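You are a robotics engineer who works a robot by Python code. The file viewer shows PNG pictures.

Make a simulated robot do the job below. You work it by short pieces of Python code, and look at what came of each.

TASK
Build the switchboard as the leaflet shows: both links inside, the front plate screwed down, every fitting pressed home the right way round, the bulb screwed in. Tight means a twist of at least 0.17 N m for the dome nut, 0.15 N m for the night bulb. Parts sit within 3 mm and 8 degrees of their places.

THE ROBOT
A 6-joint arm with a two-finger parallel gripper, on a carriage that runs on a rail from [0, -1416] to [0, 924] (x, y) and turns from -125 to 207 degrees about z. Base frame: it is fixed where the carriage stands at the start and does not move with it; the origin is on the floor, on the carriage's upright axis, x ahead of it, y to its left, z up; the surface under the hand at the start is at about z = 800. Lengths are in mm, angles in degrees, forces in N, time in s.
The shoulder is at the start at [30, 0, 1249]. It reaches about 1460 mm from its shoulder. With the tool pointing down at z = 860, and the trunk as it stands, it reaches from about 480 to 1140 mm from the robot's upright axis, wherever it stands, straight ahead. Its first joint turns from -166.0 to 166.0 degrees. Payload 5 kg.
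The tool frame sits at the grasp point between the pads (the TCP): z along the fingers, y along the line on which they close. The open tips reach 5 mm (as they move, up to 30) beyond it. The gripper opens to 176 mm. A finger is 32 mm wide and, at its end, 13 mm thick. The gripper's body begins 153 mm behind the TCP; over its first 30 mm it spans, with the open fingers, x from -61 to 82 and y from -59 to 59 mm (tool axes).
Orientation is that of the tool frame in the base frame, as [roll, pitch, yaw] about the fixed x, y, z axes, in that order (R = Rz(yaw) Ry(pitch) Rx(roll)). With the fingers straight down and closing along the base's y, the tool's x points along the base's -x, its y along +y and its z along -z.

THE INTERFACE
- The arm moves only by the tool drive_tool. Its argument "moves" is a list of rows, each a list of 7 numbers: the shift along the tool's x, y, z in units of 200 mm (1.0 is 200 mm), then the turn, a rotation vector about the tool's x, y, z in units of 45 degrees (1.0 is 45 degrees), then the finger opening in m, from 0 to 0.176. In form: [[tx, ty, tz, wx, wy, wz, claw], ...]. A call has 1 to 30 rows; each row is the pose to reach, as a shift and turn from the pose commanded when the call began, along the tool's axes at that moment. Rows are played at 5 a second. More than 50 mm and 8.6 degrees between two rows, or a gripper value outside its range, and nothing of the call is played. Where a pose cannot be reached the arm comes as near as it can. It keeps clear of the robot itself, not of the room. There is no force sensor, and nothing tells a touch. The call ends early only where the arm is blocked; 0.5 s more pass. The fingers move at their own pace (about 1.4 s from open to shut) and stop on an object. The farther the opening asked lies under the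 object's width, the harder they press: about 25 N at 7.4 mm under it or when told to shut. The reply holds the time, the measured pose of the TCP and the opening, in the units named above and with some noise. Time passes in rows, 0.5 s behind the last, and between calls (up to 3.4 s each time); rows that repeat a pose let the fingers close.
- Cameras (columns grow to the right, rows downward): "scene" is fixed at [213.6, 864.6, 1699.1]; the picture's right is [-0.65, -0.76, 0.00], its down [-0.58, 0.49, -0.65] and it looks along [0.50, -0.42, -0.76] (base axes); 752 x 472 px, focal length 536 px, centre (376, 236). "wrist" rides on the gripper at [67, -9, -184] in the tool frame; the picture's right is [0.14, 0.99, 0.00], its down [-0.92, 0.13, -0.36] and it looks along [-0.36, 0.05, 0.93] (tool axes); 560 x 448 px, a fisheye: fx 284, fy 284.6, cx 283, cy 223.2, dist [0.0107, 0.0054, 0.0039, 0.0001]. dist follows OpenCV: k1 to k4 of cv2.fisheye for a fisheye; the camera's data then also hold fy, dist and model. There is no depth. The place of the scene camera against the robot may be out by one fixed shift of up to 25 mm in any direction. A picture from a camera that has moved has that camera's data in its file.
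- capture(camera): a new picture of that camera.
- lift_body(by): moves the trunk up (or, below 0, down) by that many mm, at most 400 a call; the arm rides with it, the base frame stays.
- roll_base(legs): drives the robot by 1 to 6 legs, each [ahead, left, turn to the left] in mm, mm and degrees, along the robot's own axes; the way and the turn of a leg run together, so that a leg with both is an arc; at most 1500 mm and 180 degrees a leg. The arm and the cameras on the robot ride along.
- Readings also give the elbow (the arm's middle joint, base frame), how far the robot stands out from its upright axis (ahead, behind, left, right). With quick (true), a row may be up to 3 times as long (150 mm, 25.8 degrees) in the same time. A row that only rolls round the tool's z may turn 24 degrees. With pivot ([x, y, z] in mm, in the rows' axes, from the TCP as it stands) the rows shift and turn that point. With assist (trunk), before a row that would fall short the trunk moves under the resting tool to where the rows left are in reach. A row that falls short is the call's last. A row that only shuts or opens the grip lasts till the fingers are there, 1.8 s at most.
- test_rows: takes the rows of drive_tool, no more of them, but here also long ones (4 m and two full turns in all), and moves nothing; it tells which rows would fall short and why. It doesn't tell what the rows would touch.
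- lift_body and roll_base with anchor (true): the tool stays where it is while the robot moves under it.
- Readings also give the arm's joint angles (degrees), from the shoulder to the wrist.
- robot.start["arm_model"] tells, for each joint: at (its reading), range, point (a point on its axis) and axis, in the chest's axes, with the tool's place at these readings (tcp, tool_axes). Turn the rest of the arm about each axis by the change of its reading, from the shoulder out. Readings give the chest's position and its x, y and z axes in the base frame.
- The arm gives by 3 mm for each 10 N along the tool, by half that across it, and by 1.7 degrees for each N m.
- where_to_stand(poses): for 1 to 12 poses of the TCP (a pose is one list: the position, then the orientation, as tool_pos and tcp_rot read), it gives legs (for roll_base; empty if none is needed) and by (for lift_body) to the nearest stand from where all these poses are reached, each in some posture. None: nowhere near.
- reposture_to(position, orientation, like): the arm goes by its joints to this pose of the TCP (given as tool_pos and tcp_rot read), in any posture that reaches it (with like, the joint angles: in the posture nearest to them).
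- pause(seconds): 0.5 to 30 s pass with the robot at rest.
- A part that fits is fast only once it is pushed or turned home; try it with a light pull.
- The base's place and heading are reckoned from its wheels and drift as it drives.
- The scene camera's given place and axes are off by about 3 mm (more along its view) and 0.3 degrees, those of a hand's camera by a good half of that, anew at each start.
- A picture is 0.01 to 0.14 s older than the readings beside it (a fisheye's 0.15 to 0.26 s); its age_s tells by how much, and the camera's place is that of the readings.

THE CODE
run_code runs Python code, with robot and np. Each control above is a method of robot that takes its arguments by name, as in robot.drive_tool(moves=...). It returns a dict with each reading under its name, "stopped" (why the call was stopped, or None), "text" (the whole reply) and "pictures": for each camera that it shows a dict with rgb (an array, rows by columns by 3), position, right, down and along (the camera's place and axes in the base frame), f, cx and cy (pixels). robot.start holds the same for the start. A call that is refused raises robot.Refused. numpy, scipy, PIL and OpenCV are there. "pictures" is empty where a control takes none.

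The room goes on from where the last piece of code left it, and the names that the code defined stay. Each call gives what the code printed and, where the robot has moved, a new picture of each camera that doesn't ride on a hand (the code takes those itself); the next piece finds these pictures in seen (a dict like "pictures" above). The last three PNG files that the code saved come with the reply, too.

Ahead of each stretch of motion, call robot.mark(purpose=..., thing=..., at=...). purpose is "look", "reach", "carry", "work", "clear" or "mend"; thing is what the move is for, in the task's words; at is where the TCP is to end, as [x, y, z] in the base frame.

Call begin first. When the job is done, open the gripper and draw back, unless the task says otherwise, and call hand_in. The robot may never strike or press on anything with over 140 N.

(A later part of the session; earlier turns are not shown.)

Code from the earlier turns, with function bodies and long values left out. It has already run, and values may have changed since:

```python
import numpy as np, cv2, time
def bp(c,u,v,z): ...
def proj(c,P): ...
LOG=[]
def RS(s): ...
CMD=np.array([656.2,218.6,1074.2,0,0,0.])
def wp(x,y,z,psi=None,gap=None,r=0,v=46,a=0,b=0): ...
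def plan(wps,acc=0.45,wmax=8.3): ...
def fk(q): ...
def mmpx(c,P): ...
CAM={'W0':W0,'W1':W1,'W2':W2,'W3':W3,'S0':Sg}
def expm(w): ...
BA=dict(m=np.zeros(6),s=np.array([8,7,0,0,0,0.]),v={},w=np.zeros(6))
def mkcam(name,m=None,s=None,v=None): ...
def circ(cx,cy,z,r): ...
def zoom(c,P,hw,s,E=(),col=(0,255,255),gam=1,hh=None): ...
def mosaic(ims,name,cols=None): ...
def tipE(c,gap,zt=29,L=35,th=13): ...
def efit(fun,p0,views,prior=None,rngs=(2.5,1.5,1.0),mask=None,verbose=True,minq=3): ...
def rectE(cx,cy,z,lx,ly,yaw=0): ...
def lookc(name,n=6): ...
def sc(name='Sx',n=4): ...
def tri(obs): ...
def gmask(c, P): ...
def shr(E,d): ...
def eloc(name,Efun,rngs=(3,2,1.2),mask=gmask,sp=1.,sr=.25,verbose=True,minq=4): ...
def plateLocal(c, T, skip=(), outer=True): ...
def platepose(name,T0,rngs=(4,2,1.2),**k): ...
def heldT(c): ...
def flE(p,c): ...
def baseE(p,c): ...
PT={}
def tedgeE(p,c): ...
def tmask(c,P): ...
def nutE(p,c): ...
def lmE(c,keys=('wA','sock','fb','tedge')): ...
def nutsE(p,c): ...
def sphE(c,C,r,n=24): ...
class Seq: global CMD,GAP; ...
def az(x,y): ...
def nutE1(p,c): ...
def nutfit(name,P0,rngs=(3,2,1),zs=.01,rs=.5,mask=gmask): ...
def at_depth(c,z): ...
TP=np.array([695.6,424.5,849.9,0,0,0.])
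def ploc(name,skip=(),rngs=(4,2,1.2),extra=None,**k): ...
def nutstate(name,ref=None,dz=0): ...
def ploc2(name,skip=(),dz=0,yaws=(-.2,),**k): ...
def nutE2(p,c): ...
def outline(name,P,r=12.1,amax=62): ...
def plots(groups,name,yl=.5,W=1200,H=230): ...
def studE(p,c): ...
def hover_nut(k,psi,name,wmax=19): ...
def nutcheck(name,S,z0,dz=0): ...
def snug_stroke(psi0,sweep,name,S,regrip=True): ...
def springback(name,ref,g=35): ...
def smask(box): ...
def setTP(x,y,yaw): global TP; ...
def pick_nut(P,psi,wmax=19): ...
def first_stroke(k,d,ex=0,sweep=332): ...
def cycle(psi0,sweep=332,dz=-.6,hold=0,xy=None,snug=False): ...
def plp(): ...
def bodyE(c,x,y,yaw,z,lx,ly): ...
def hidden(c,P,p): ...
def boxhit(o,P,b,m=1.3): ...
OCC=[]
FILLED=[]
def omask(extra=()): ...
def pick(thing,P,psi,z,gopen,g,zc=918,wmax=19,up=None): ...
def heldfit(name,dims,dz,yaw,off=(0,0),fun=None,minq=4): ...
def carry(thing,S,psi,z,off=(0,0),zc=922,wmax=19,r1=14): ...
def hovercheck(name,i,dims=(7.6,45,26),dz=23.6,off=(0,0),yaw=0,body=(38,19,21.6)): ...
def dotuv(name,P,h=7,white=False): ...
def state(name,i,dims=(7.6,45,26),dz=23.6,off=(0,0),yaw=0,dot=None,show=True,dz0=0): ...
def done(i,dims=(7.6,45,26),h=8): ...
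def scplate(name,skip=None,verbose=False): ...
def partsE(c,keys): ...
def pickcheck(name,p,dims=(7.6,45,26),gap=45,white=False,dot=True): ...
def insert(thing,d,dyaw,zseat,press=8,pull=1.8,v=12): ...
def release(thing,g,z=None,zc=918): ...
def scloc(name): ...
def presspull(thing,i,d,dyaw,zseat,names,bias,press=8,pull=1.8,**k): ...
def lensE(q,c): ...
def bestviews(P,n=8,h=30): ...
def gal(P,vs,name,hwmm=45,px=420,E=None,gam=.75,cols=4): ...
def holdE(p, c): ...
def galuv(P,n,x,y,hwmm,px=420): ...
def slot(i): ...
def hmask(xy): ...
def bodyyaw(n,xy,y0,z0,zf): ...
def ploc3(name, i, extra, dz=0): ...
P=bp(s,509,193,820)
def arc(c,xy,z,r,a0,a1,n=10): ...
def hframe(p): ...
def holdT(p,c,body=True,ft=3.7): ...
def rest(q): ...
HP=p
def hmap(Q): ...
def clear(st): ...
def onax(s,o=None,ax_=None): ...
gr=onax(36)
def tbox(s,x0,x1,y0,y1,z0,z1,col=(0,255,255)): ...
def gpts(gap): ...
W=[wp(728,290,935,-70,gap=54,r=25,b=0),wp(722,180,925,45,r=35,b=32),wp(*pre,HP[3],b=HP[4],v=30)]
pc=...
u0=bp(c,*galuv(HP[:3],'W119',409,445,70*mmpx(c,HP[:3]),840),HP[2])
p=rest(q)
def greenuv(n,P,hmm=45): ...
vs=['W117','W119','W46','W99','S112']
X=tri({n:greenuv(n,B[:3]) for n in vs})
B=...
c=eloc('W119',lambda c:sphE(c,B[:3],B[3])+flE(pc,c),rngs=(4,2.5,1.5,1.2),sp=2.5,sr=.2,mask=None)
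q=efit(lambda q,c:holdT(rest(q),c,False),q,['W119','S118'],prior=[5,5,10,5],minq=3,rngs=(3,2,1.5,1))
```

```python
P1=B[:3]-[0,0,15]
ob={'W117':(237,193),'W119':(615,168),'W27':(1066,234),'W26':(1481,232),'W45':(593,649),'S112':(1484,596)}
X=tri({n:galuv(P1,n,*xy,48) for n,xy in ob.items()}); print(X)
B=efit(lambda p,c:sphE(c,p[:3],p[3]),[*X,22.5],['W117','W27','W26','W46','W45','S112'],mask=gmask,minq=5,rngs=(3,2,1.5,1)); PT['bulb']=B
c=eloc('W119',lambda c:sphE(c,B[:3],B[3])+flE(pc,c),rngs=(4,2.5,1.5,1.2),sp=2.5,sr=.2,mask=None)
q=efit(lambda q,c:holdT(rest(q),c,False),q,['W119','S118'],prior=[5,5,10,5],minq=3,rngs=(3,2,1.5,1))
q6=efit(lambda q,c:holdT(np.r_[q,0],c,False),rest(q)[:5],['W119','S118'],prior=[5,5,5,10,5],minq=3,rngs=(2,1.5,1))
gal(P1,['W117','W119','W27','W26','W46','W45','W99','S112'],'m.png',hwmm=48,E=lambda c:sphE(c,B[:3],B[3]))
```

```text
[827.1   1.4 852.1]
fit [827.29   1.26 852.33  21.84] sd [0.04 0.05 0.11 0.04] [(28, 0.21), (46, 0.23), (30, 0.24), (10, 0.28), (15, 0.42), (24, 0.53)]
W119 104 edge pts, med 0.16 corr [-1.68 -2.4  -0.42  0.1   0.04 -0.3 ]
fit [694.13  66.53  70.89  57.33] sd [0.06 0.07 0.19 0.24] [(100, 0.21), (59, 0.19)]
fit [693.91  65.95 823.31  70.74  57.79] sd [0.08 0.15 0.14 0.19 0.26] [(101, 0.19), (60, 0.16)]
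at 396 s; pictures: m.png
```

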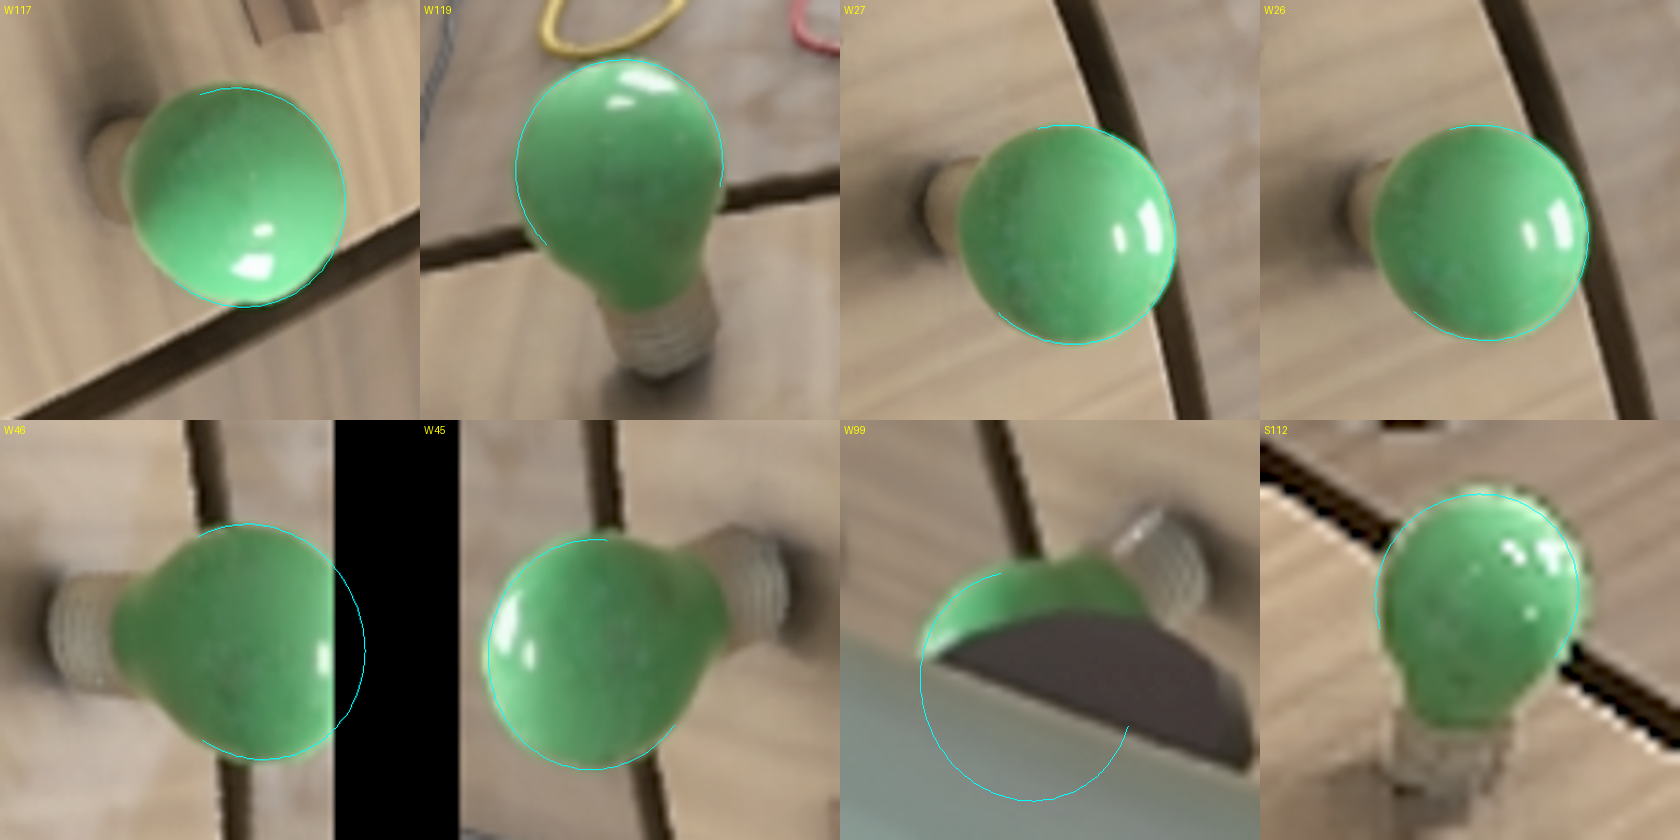

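```python
HP=np.array([694.0,66.0,823.5,70.75,57.8,0]); corr=np.array([-1.6,-2.2,-.1])
g1=onax(62)-corr; g2=onax(35.3)-corr
robot.mark(purpose='mend',thing='lamp holder',at=[float(v) for v in g2])
Seq().go(wp(*g1,HP[3],b=HP[4],r=3,v=14),wp(*g2,HP[3],b=HP[4],v=9)).grip(26).hold(1).run()
c=lookc('W120'); BA['v']['W120']=BA['v']['W119'].copy()
c=eloc('W120',lambda c:sphE(c,B[:3],B[3])+flE(pc,c),rngs=(4,2.5,1.5,1.2),sp=2.5,sr=.2,mask=gmask)
q6=efit(lambda q,c:holdT(np.r_[q,0],c,False),HP[:5],['W120'],prior=[5,5,5,10,5],minq=3,rngs=(2.5,1.5,1))
o,R=hframe(np.r_[q6,0]); print('in hand',c['toolR'].T@(o-c['toolp']),'axis',c['toolR'].T@R[:,2])
s=sc('S120',8)
mosaic([zoom('W120',HP[:3],60,7,holdT(np.r_[q6,0],c)+tipE(c,38,29.5),gam=.55),zoom('S120',HP[:3],30,14,holdT(HP,s),gam=.6)],'m.png')
```

```text
rows 7 t 398.1 cmd [705.4  96.4 842.4  70.8   0.   57.8] err [-0.2 -0.8  1.2] rot err [-0.3 -0.2 -0.2] gap 38.2 J [3.6, 53.0, 0.0, 104.2, -62.9, 66.4, -23.8] chest z 1081.3
W120 48 edge pts, med 0.16 corr [-0.49 -1.62  1.28 -0.02 -0.04 -0.12]
fit [694.69  66.36 824.    69.6   57.6 ] sd [0.12 0.24 0.23 0.21 0.27] [(99, 0.23)]
in hand [-0.6  0.3 36.1] axis [ 0. -0. -1.]
at 398 s; pictures: scene, m.png
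```

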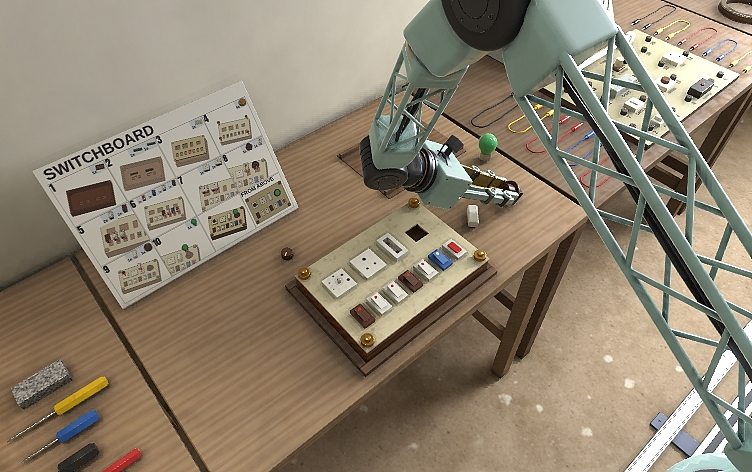

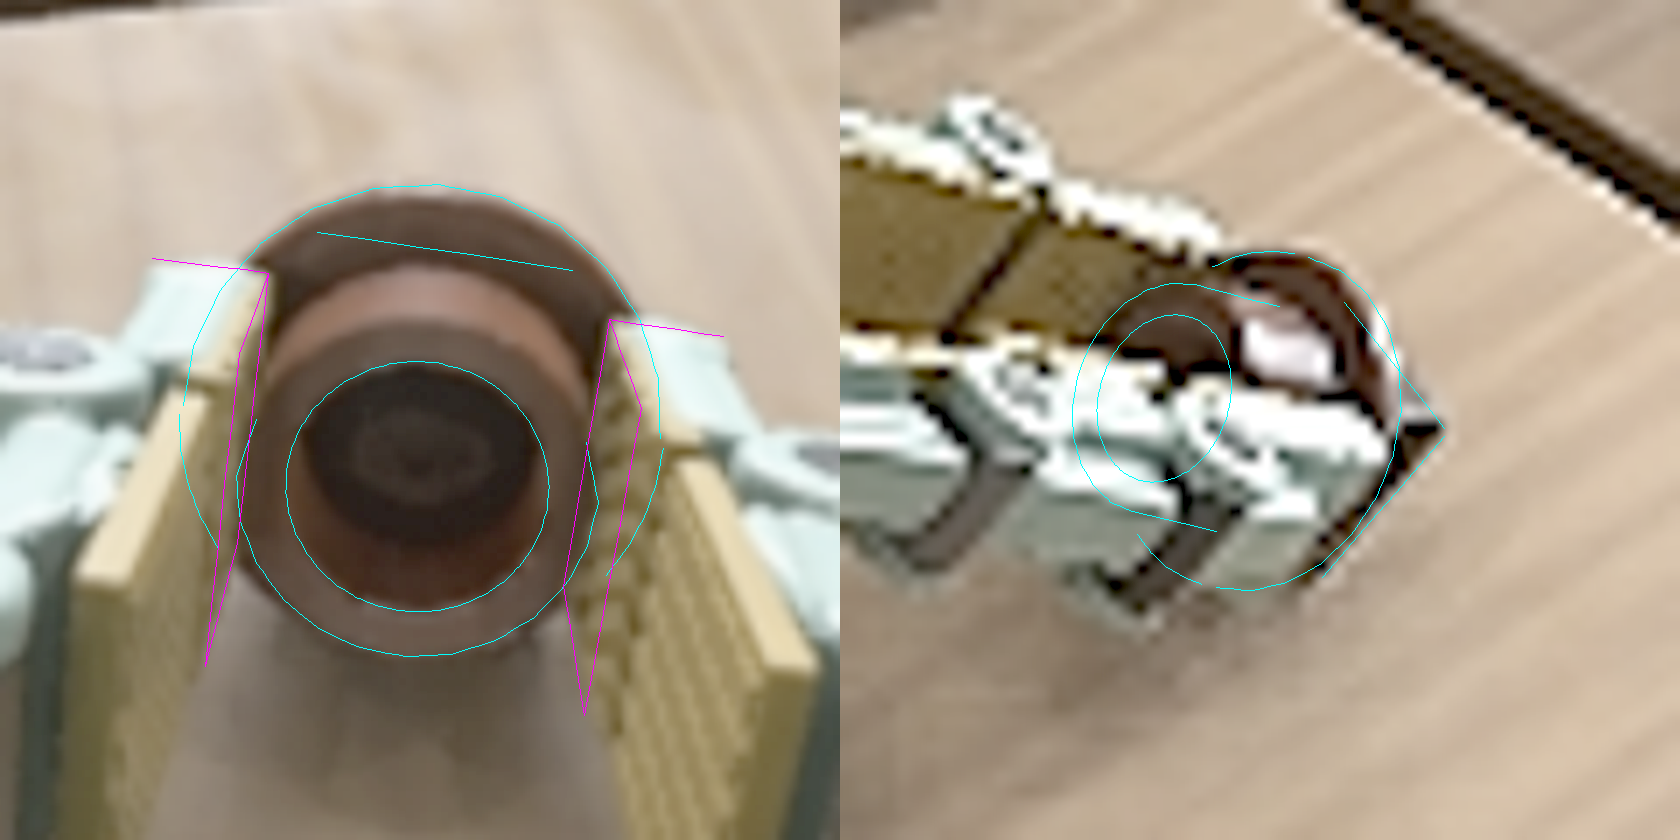

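```python
robot.mark(purpose='mend',thing='lamp holder',at=[703,105,893])
W=[wp(CMD[0],CMD[1],CMD[2]+14,CMD[3],b=CMD[5]-4,r=6,v=9),wp(703,105,893,80,b=0,v=14)]
with np.printoptions(precision=0,suppress=True,linewidth=160): print(clear(plan(W,wmax=7))[:,[0,1,2,3,5,6]])
Seq().go(*W,wmax=7).hold(1).run()
c=lookc('W121'); s=sc('S121',12)
def heldholder(name,dz=36):
    c=CAM[name]; P=c['toolp']+c['toolR']@[-.5,.2,dz]
    def pose(u):
        R=expm(np.r_[u[3],u[4],0]); a=R[:,2]; azm=np.degrees(np.arctan2(a[1],a[0])); return np.r_[u[:3],azm,np.degrees(np.arccos(a[2])),c['cmd'][3]-azm]
    def f(u,cc):
        o=np.array(u[:3]); R=expm(np.r_[u[3],u[4],0]); cl={'position':R.T@(cc['position']-o)}
        E=circ(0,0,24.9,13.6)+arc(cl,np.zeros(2),24.9,18.9,130,230,8)+arc(cl,np.zeros(2),0,27.7,-42,42,10)
        return [(o+R@a,o+R@b) for a,b in E]
    u=efit(f,[*P,0,0],[name],prior=[3,3,.5,3,3],minq=2.5,rngs=(2.5,1.5,1))
    print('in hand',c['toolR'].T@(u[:3]-c['toolp']),'tilt',u[3:]); return u,f,pose(u)
u,f,ph=heldholder('W121')
mosaic([zoom('W121',u[:3],60,7,f(u,c),gam=.55),zoom('S121',u[:3],30,14,holdT(ph,s),gam=.6)],'m.png')
```

```text
[[705.  96. 848.  71.  56.  19.]
 [705.  97. 856.  71.  53.  25.]
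 [705.  98. 861.  72.  47.  29.]
 [705.  99. 866.  73.  40.  33.]
 [705. 100. 870.  74.  33.  37.]
 [704. 101. 875.  75.  27.  41.]
 [704. 102. 880.  77.  20.  46.]
 [704. 103. 884.  78.  13.  52.]
 [703. 104. 889.  79.   6.  58.]
 [703. 105. 892.  80.   2.  62.]
 [703. 105. 893.  80.   0.  64.]]
rows 12 t 400.7 cmd [703. 105. 893.  80.   0.   0.] err [-1.  -3.3  1. ] rot err [-0.  -0.2  0. ] gap 38.2 J [24.5, 36.4, 0.0, 106.9, 0.2, 36.6, -105.0] chest z 1081.3
fit [702.94 105.61 857.09   0.58   0.35] sd [0.16 0.11 0.31 0.28 0.4 ] [(62, 0.18)]
in hand [-0.6  0.2 35.9] tilt [0.6 0.3]
at 401 s; pictures: scene, m.png
```

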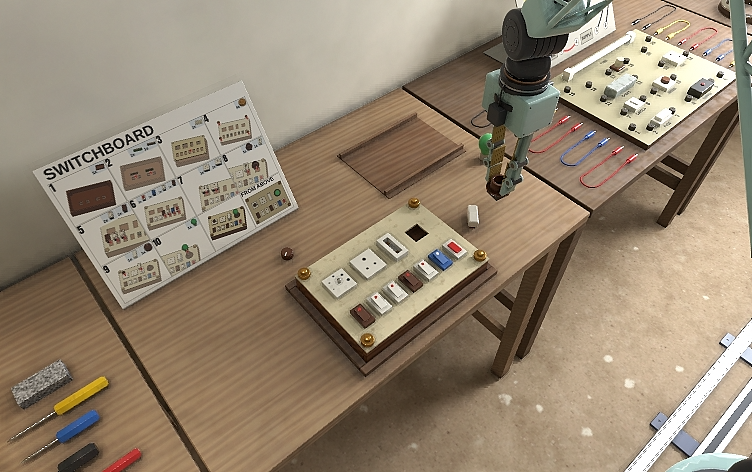

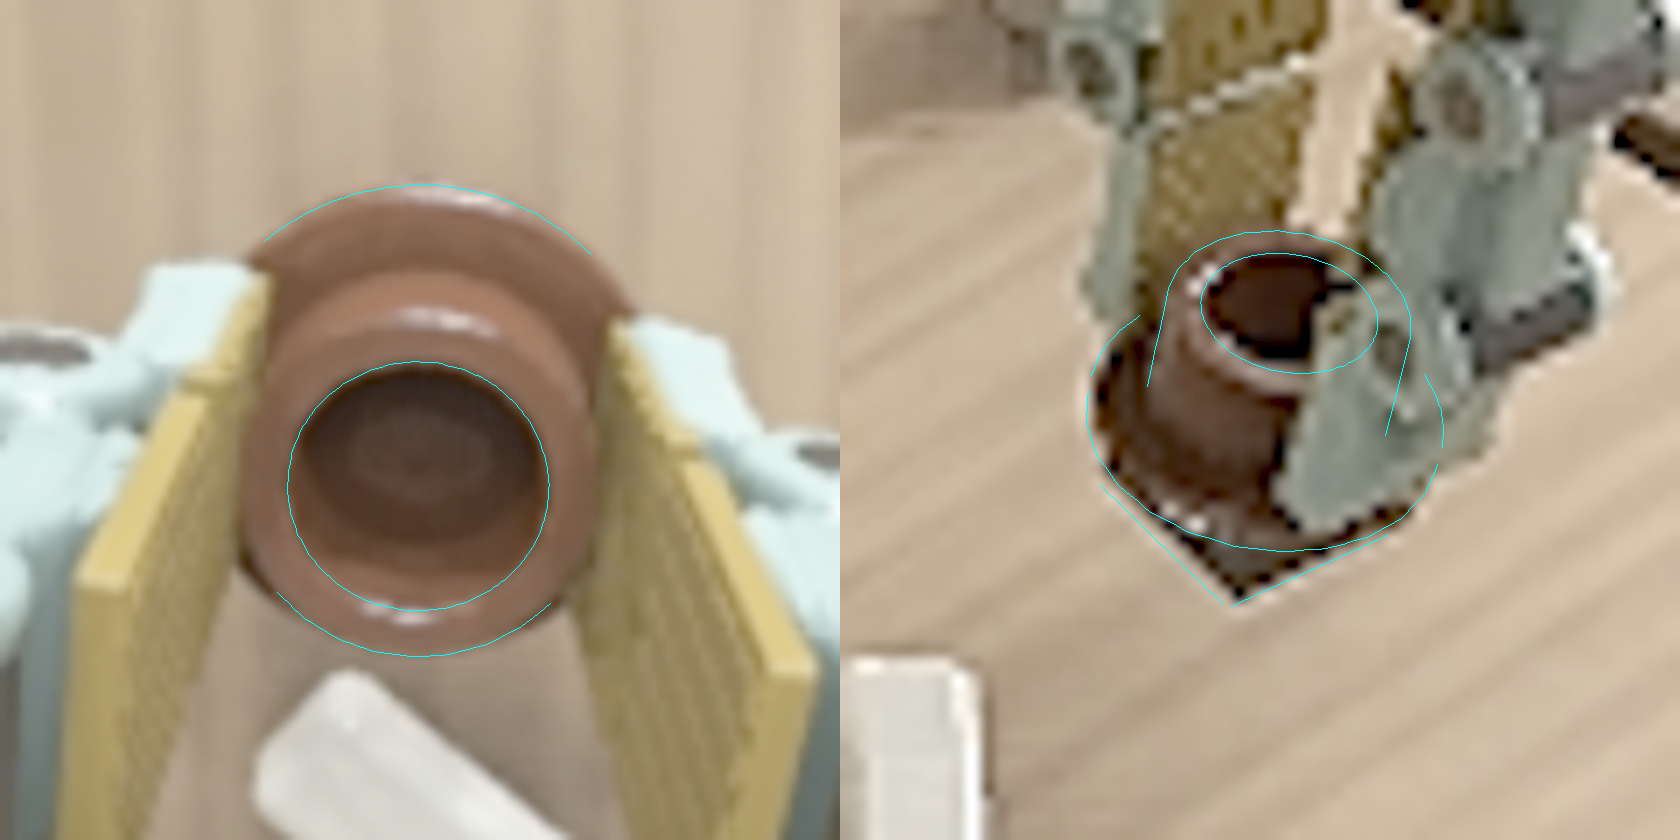

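```python
S=slot(10); X=S-(RS([0,0,0,90.2,0,0])@[-.6,.2,0])[:2]+[0,.4]
robot.mark(purpose='carry',thing='lamp holder',at=[X[0],X[1],886])
Seq().go(wp(709,160,917,83,r=30,v=26),wp(X[0],X[1],917,90.2,r=6,v=30),wp(X[0],X[1],908.5,90.2,v=6),acc=.2).hold(2).run()
c=lookc('W122'); P=c['toolp']+c['toolR']@[-.5,0,11]
c=ploc3('W122',10,[(P[0],P[1],0,P[2]-25,P[2],56,56)])
u,f,ph=heldholder('W122'); print('to go',S-u[:2])
E=[(a,b,(255,255,0)) for a,b in plateLocal(c,TP)]
mosaic([zoom('W122',u[:3],65,6,f(u,c)+E,gam=.7),zoom('W122',u[:3],195,2,E)],'m.png')
sc('S122',16); s=scloc('S122')
mosaic([zoom('S122',u[:3],26,15,holdT(ph,s)+[(a,b,(255,255,0)) for a,b in plateLocal(s,TP,tuple(FILLED))],gam=.6),zoom('S122',u[:3],26,15,gam=.6)],'m2.png')
```

```text
rows 13 t 403.5 cmd [730.8 327.6 908.5  90.2   0.    0. ] err [-0.9 -1.5 -0.1] rot err [-0.1 -0.  -0.2] gap 38.2 J [6.7, 33.5, 0.0, 111.0, -0.2, 35.5, -96.6] chest z 1081.3
W122 178 edge pts, med 0.11 corr [ 0.18 -0.33 -0.76  0.05 -0.02 -0.27]
fit [731.04 328.03 871.79   0.91  -1.  ] sd [0.19 0.11 0.32 0.31 0.48] [(60, 0.22)]
in hand [-0.7 -0.1 36. ] tilt [ 0.9 -1. ]
to go [-0.5 -0.2]
at 403 s; pictures: scene, m.png, m2.png
```

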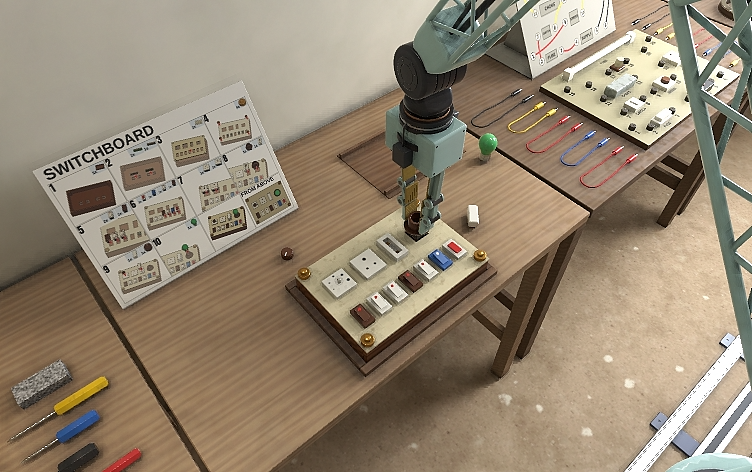

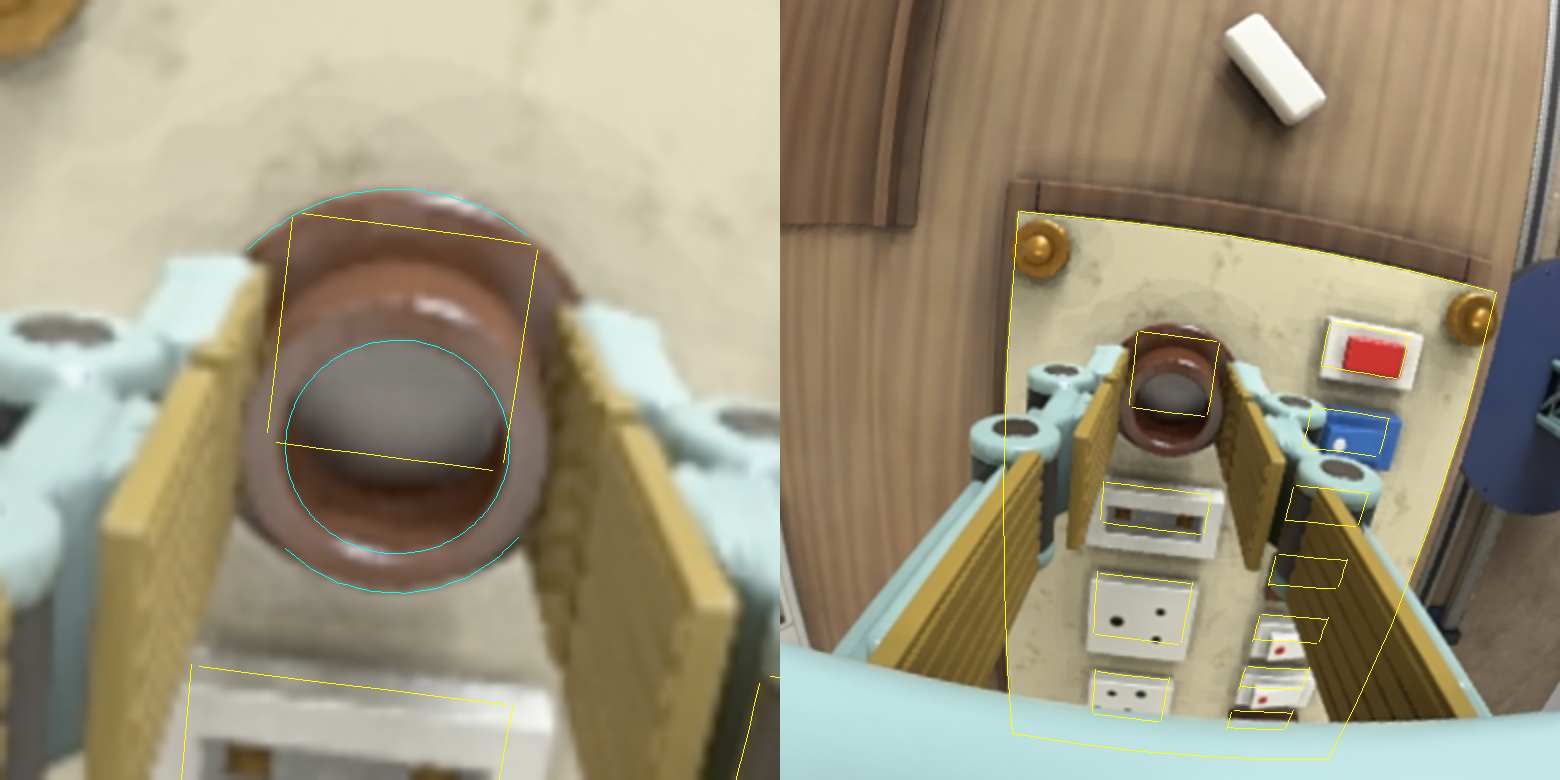

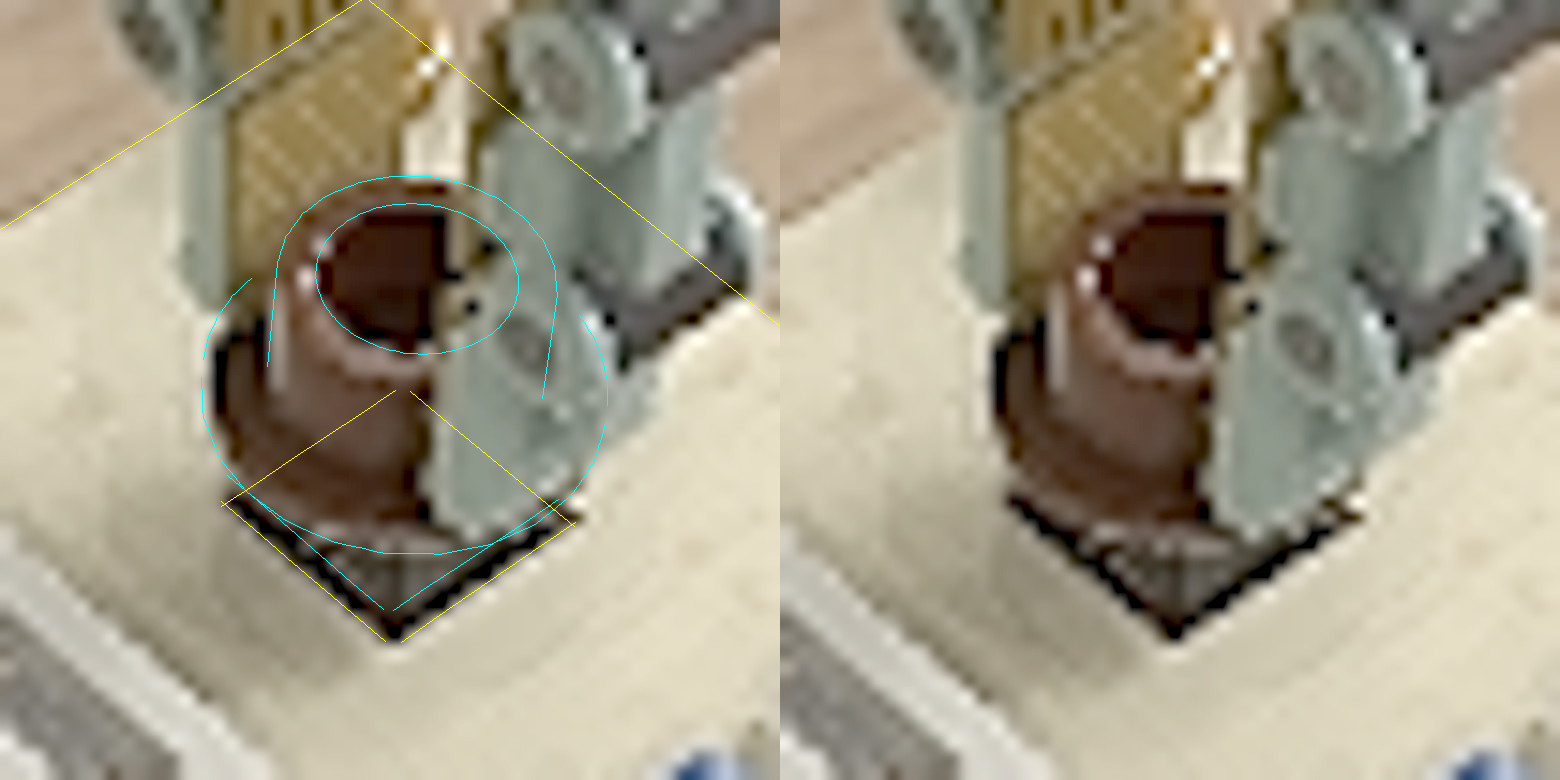

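```python
presspull('lamp holder',10,(-.3,-.2),.2,886.3,('W123','W124'),-.4,pull=1.7,dims=(25,56,56))
u,f,ph=heldholder('W124'); c=CAM['W124']; print(u[:2]-slot(10),u[2]-849.9)
mosaic([zoom('W124',u[:3],65,6,f(u,c),gam=.7),zoom('W124',u[:3],195,2,plateLocal(c,TP))],'m.png')
```

```text
rows 8 t 405.1 cmd [730.5 327.4 878.3  90.4   0.    0. ] err [-0.7 -0.1  6.4] rot err [-0.1 -0.1 -0.1] gap 38.2 J [6.7, 35.1, 0.0, 111.8, -0.1, 33.1, -97.1] chest z 1080.5
W123 184 edge pts, med 0.10 corr [ 0.31  0.1   6.57  0.01 -0.02 -0.03]
tool [730.8 327.5 884.9] cmd z 878.3 give 6.573337949430538
W124 185 edge pts, med 0.10 corr [ 0.29  0.12 -2.12  0.03 -0.03 -0.02]
tool [730.8 327.5 884.9] cmd z 886.9733379494305 give -2.1163273406838243
rose under pull by -0.02 of 1.7
fit [730.75 328.05 849.78   0.59  -0.83] sd [0.15 0.1  0.35 0.3  0.4 ] [(64, 0.26)]
in hand [-0.5  0.  35.1] tilt [ 0.6 -0.8]
[0.2 0.2] -0.11742914190142528
at 406 s; pictures: scene, m.png
```

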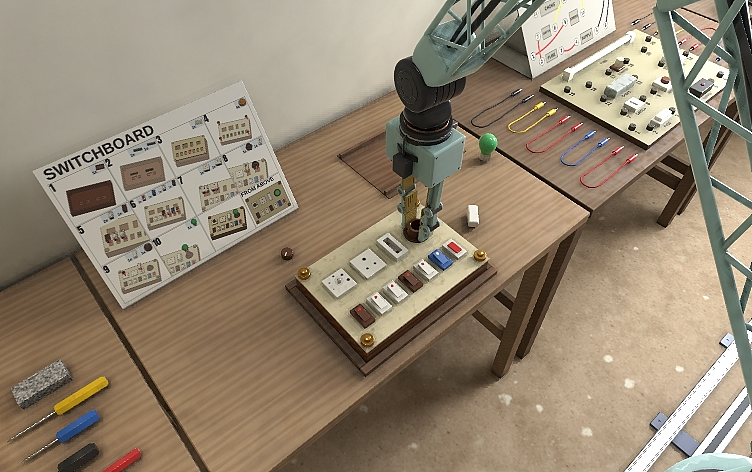

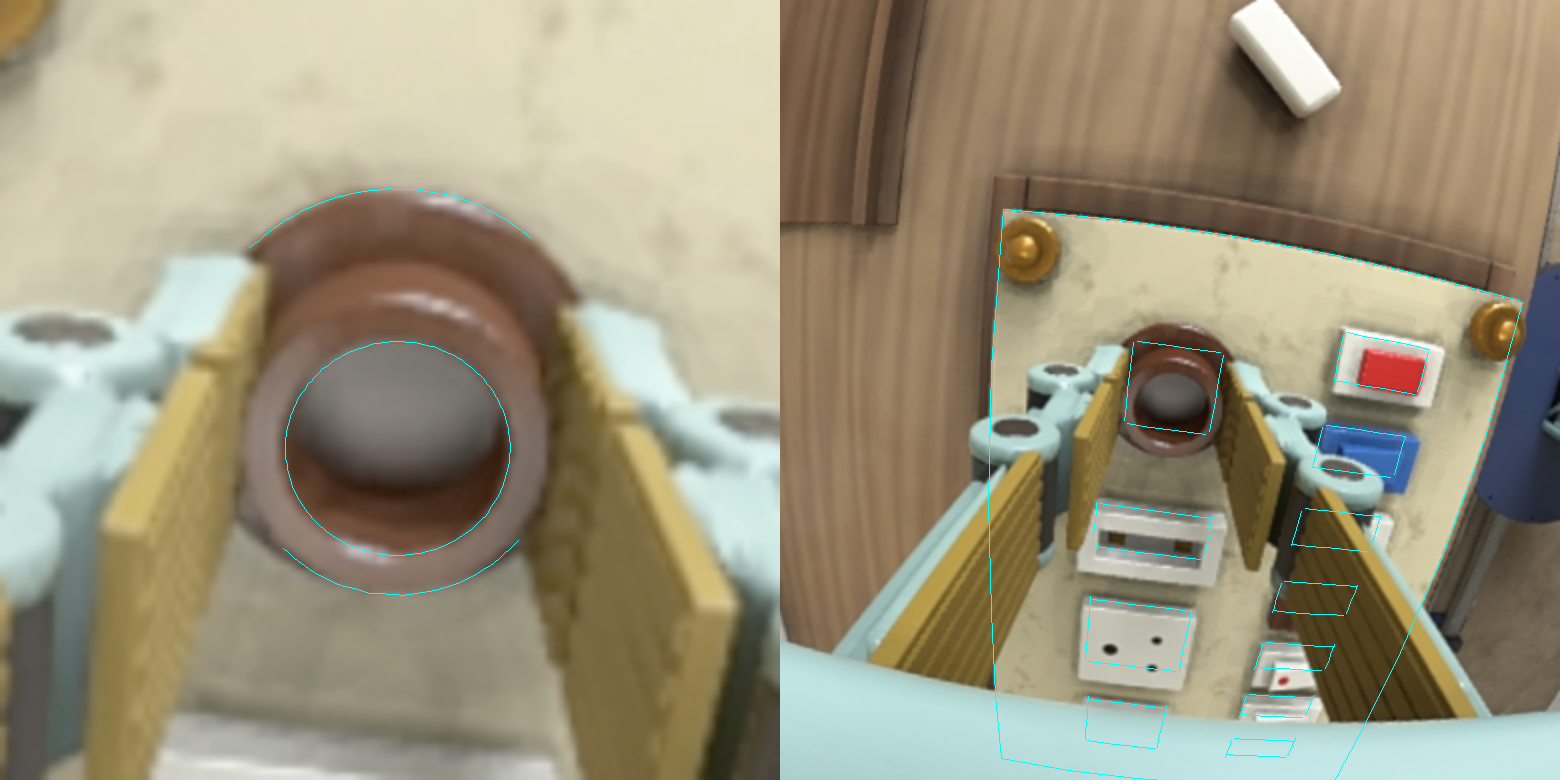

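```python
print(efit(flE,pc,['W122','W124','W113','W119'],prior=[5,5,5,1,1,1,1],mask=gmask,minq=4))
release('lamp holder',50); done(10,(3.7,56,56)); S=slot(10); OCC.append((S[0],S[1],0,849,875,38,38))
CD=(11.5,53.8,22.2); p=pc.copy()
pick('fuse carrier',p,p[2]+90,845,66,44,zc=920)
c=lookc('W125')
q=efit(flE,p,['W125'],prior=[5,5,5,.05,.05,.05,.05],minq=4)
print('held',c['toolR'].T@(np.r_[q[:2],q[3]]-c['toolp']),q[2]-CMD[3])
mosaic([zoom('W125',[p[0],p[1],824],65,6,flE(q,c)+tipE(c,54,29.5),gam=.8),zoom('W125',[p[0],p[1],828],200,2)],'m.png')
sc('S125',8); print(scplate('S125'))
```

```text
fit [703.93 180.16 -44.15 826.33  12.61  53.44  21.71] sd [0.07 0.08 0.07 0.29 0.53 0.09 0.18] [(88, 0.09), (95, 0.06), (105, 0.1), (29, 0.24)]
[703.9 180.2 -44.2 826.3  12.6  53.4  21.7]
rows 10 t 409.1 cmd [703.6 179.9 845.   45.7   0.    0. ] err [-0.6 -1.9  0.6] rot err [-0.  -0.  -0.1] gap 53.8 J [18.9, 38.2, 0.0, 111.7, -0.1, 30.1, -64.6] chest z 1080.8
fit [703.97 180.01 -43.97 824.7   11.48  53.69  22.16] sd [0.05 0.05 0.14 0.05 0.05 0.05 0.04] [(104, 0.23)]
held [-0.3 -0.2 20.3] -89.69930320299702
[695.3 423.5   0.1]
at 409 s; pictures: scene, m.png
```

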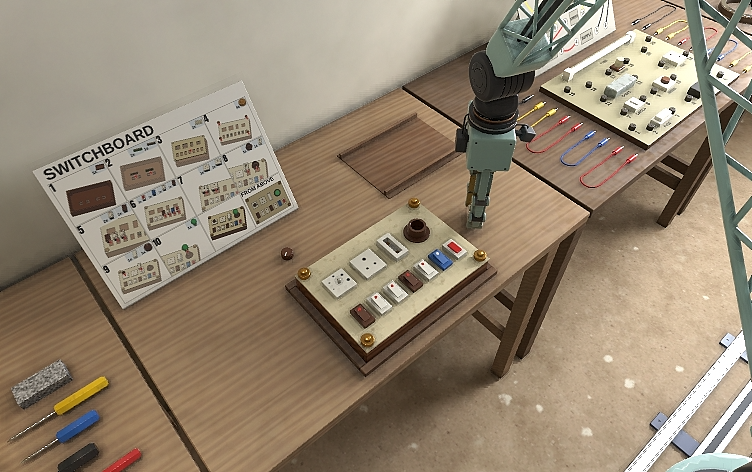

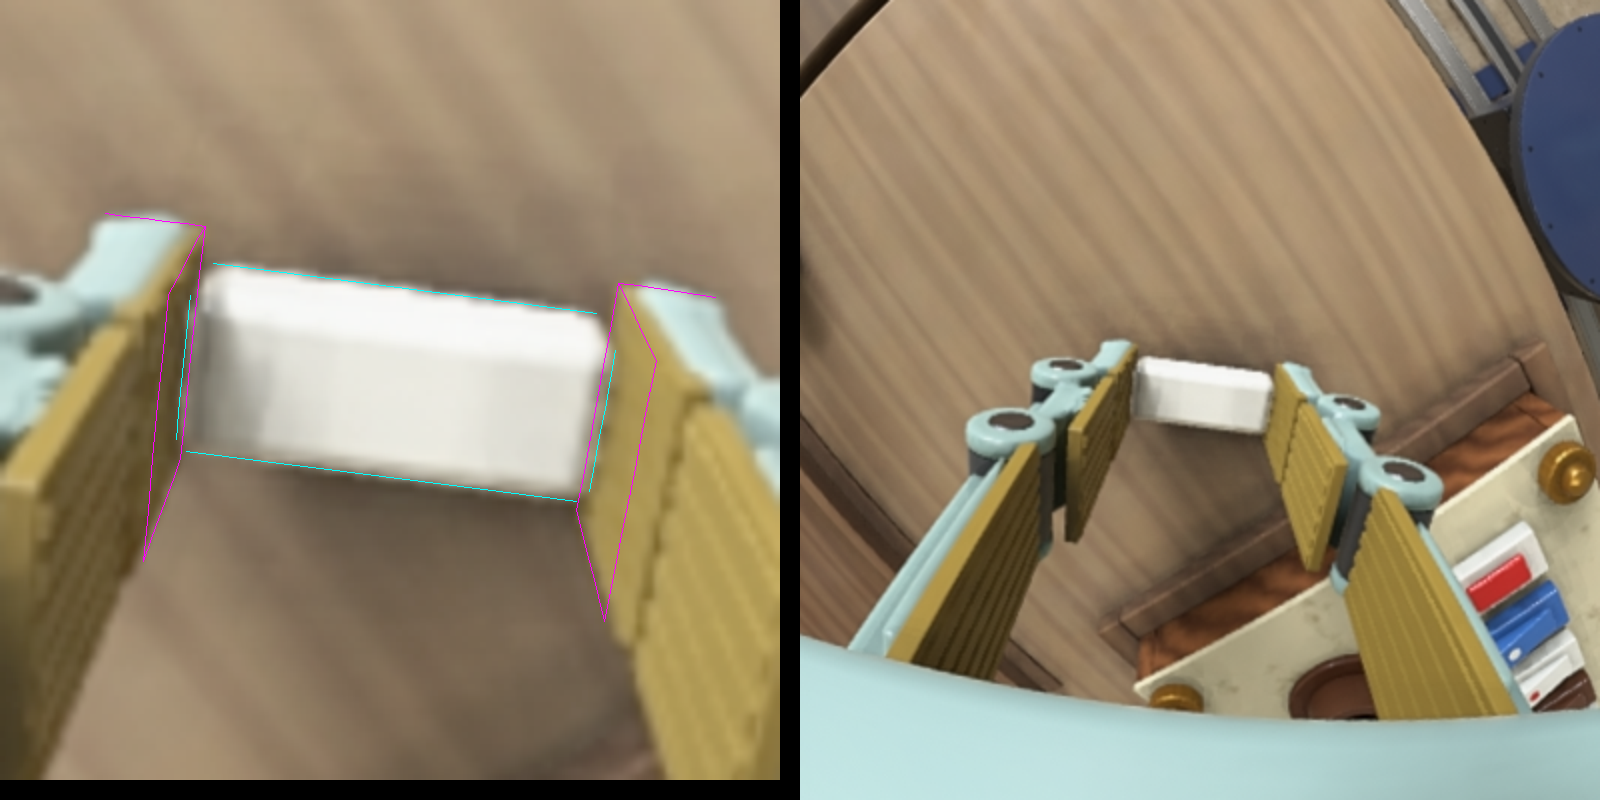

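```python
S=slot(9)
fbq=efit(lambda u,c:shr(rectE(u[0],u[1],u[3],u[4],u[5],u[2]),1),[*S,.2,862.3,45.2,14.2],['W118','W122','W124','W116'],prior=[3,3,3,2,.5,.5],mask=gmask,minq=5); print(fbq[:2]-S)
def carry2(thing,S,psi,z,off=(0,0),zc=922,wmax=8.3,r1=18,v=36):
    X=np.array(S[:2])-(RS([0,0,0,psi,0,0])@[off[0],off[1],0])[:2]
    robot.mark(purpose='carry',thing=thing,at=[X[0],X[1],z-16])
    Seq().go(wp(CMD[0],CMD[1],zc,CMD[3],r=r1,v=v),wp(X[0],X[1],zc,psi,r=12,v=v),wp(X[0],X[1],z,psi,v=8),wmax=wmax,acc=.25).hold(2).run(quick=wmax>8.4)
carry2('fuse carrier',fbq[:2]+[0,.3],90.1,912,off=(-.3,.1),zc=933)
c=lookc('W126'); P=c['toolp']+c['toolR']@[-.3,0,20.3]
c=ploc3('W126',None,[(P[0],P[1],0,P[2]-13,P[2]+1,54,22)])
q=heldfit('W126',CD,20.3,0,(-.3,0)); print('held',c['toolR'].T@(np.r_[q[:2],q[3]]-c['toolp']),'to go',fbq[:2]-q[:2],'dyaw',fbq[2]-q[2])
E=[(a,b,(255,255,0)) for a,b in plateLocal(c,TP,tuple(range(11)))+rectE(*fbq[:2],fbq[3],fbq[4],fbq[5],fbq[2])]
mosaic([zoom('W126',[*q[:2],880],60,6,flE(q,c)+E,gam=.9),zoom('W126',[*q[:2],880],195,2,E)],'m.png')
sc('S126',16); s=scloc('S126')
mosaic([zoom('S126',[*q[:2],873],26,15,flE(q,s)+[(a,b,(255,0,255)) for a,b in bodyE(s,q[0],q[1],0,q[3]-24.7,42,11.5)]+E[4:],gam=.8),zoom('S126',[*q[:2],873],26,15,gam=.8)],'m2.png')
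```

```text
fit [730.28 395.55   0.16 862.98  45.03  13.9 ] sd [0.05 0.02 0.11 0.06 0.1  0.04] [(84, 0.16), (42, 0.21), (41, 0.14), (73, 0.18)]
[ 0.  -0.3]
rows 15 t 412.2 cmd [730.4 395.6 912.   90.1   0.    0. ] err [ 0.4 -2.1  0.1] rot err [-0.2  0.1 -0. ] gap 44.1 J [1.2, 32.9, 0.0, 111.6, -0.3, 35.5, -91.1] chest z 1080.7
W126 257 edge pts, med 0.10 corr [ 0.12 -0.64 -0.03 -0.05 -0.02 -0.  ]
fit [730.69 395.21  -0.1  891.68  11.52  53.8   22.27] sd [0.07 0.04 0.16 0.05 0.05 0.05 0.04] [(90, 0.19)]
held [-0.3 -0.2 20.3] to go [-0.4  0.3] dyaw 0.26200636037987657
at 412 s; pictures: scene, m.png, m2.png
```

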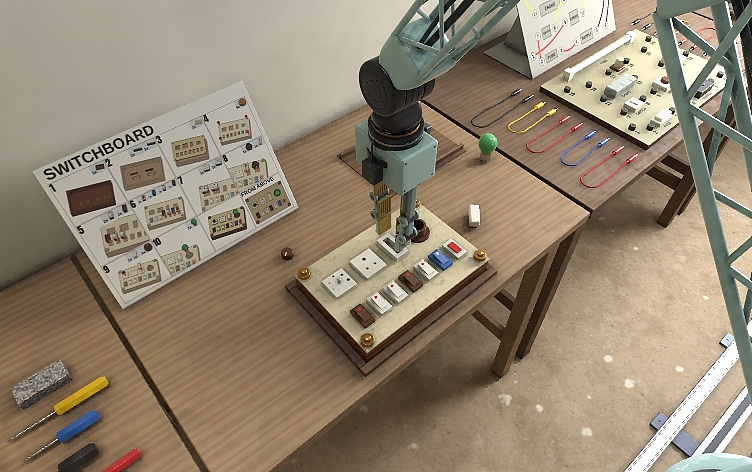

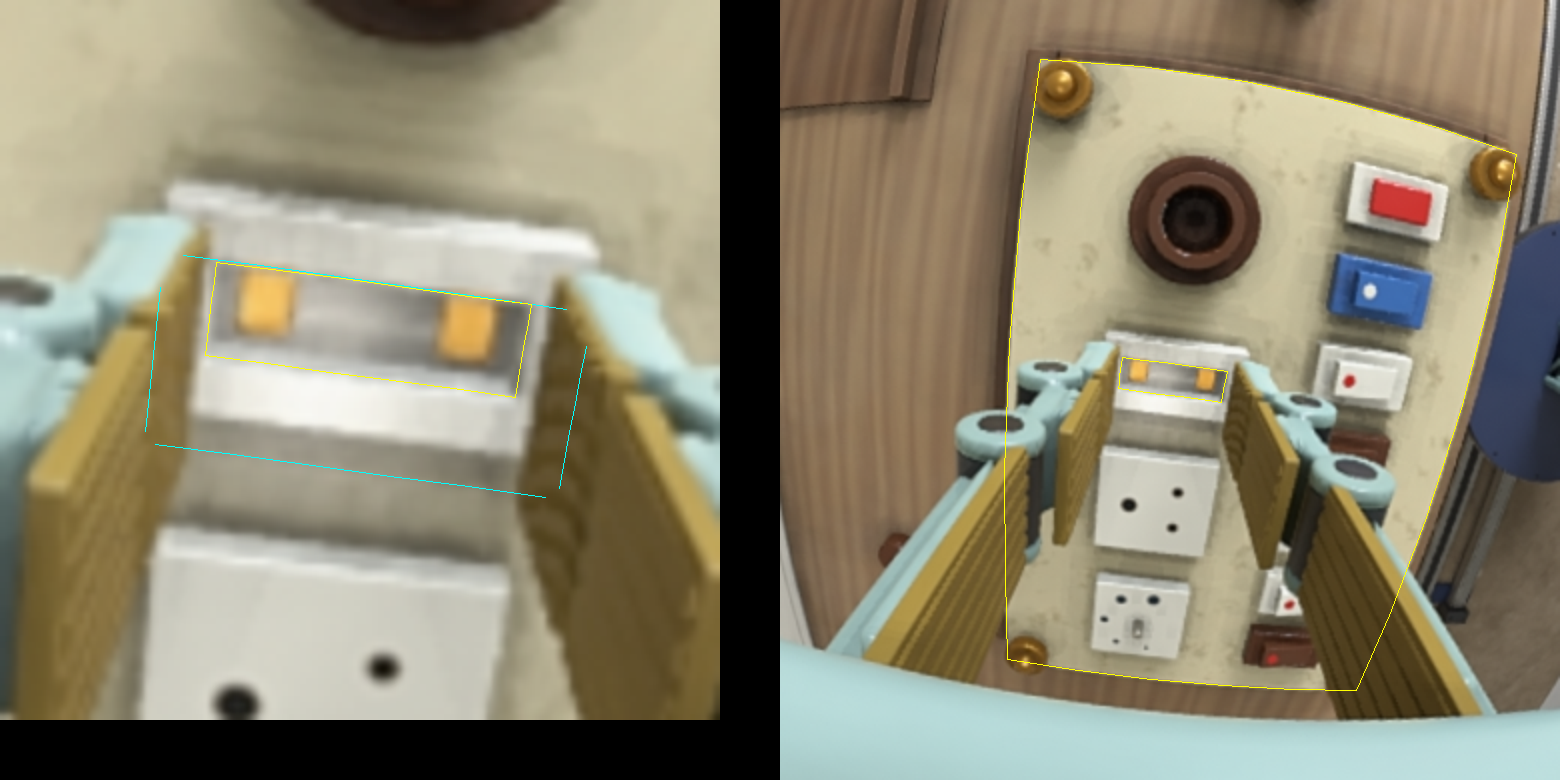

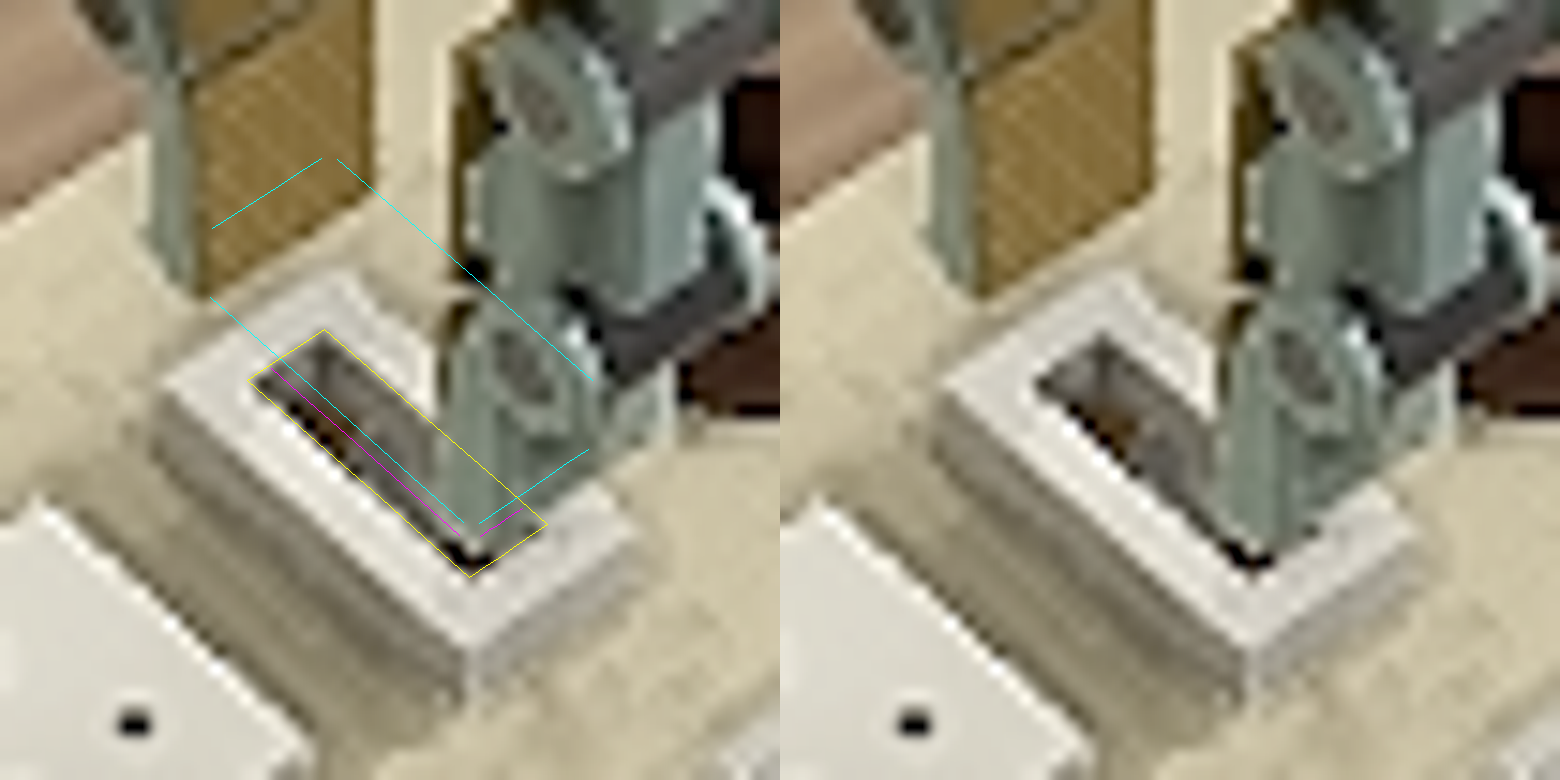

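```python
CAM['S126']=s=mkcam('S126')
q=efit(flE,pc,['S126'],prior=[5,5,8,.05,.05,.05,.05],minq=4,rngs=(3,2,1)); q0=efit(flE,pc,['S112'],prior=[5,5,8,.05,.05,.05,.05],minq=4)
P=[*pc[:2],818]
mosaic([zoom('S112',P,22,16,flE(q0,s),gam=1.2),zoom('S126',P,22,16,flE(q,s),gam=1.2),zoom('S125',P,22,16,gam=1.),zoom('W125',[*pc[:2],822],44,8,gam=1.3)],'m.png',2)
for l in LOG[-3:]: print(l[0],l[1],l[2]['finger_gap'],l[2]['clock'])
print(open('now.json').read()[:1500])
```

```text
fit [701.73 176.66 -45.67 824.72  11.51  53.73  22.26] sd [0.34 0.35 0.68 0.05 0.05 0.05 0.05] [(26, 0.13)]
fit [703.12 179.51 -43.85 824.72  11.51  53.73  22.26] sd [0.39 0.38 0.71 0.05 0.05 0.05 0.05] [(19, 0.19)]
[730.5 327.4 887.   90.4   0.    0. ] 50 50.1 406.8
[703.6 179.9 845.   45.7   0.    0. ] 44 53.8 409.1
[730.4 395.6 912.   90.1   0.    0. ] 44 44.1 412.2
{"scene": "pics/1391_scene"}
at 412 s; pictures: m.png
```

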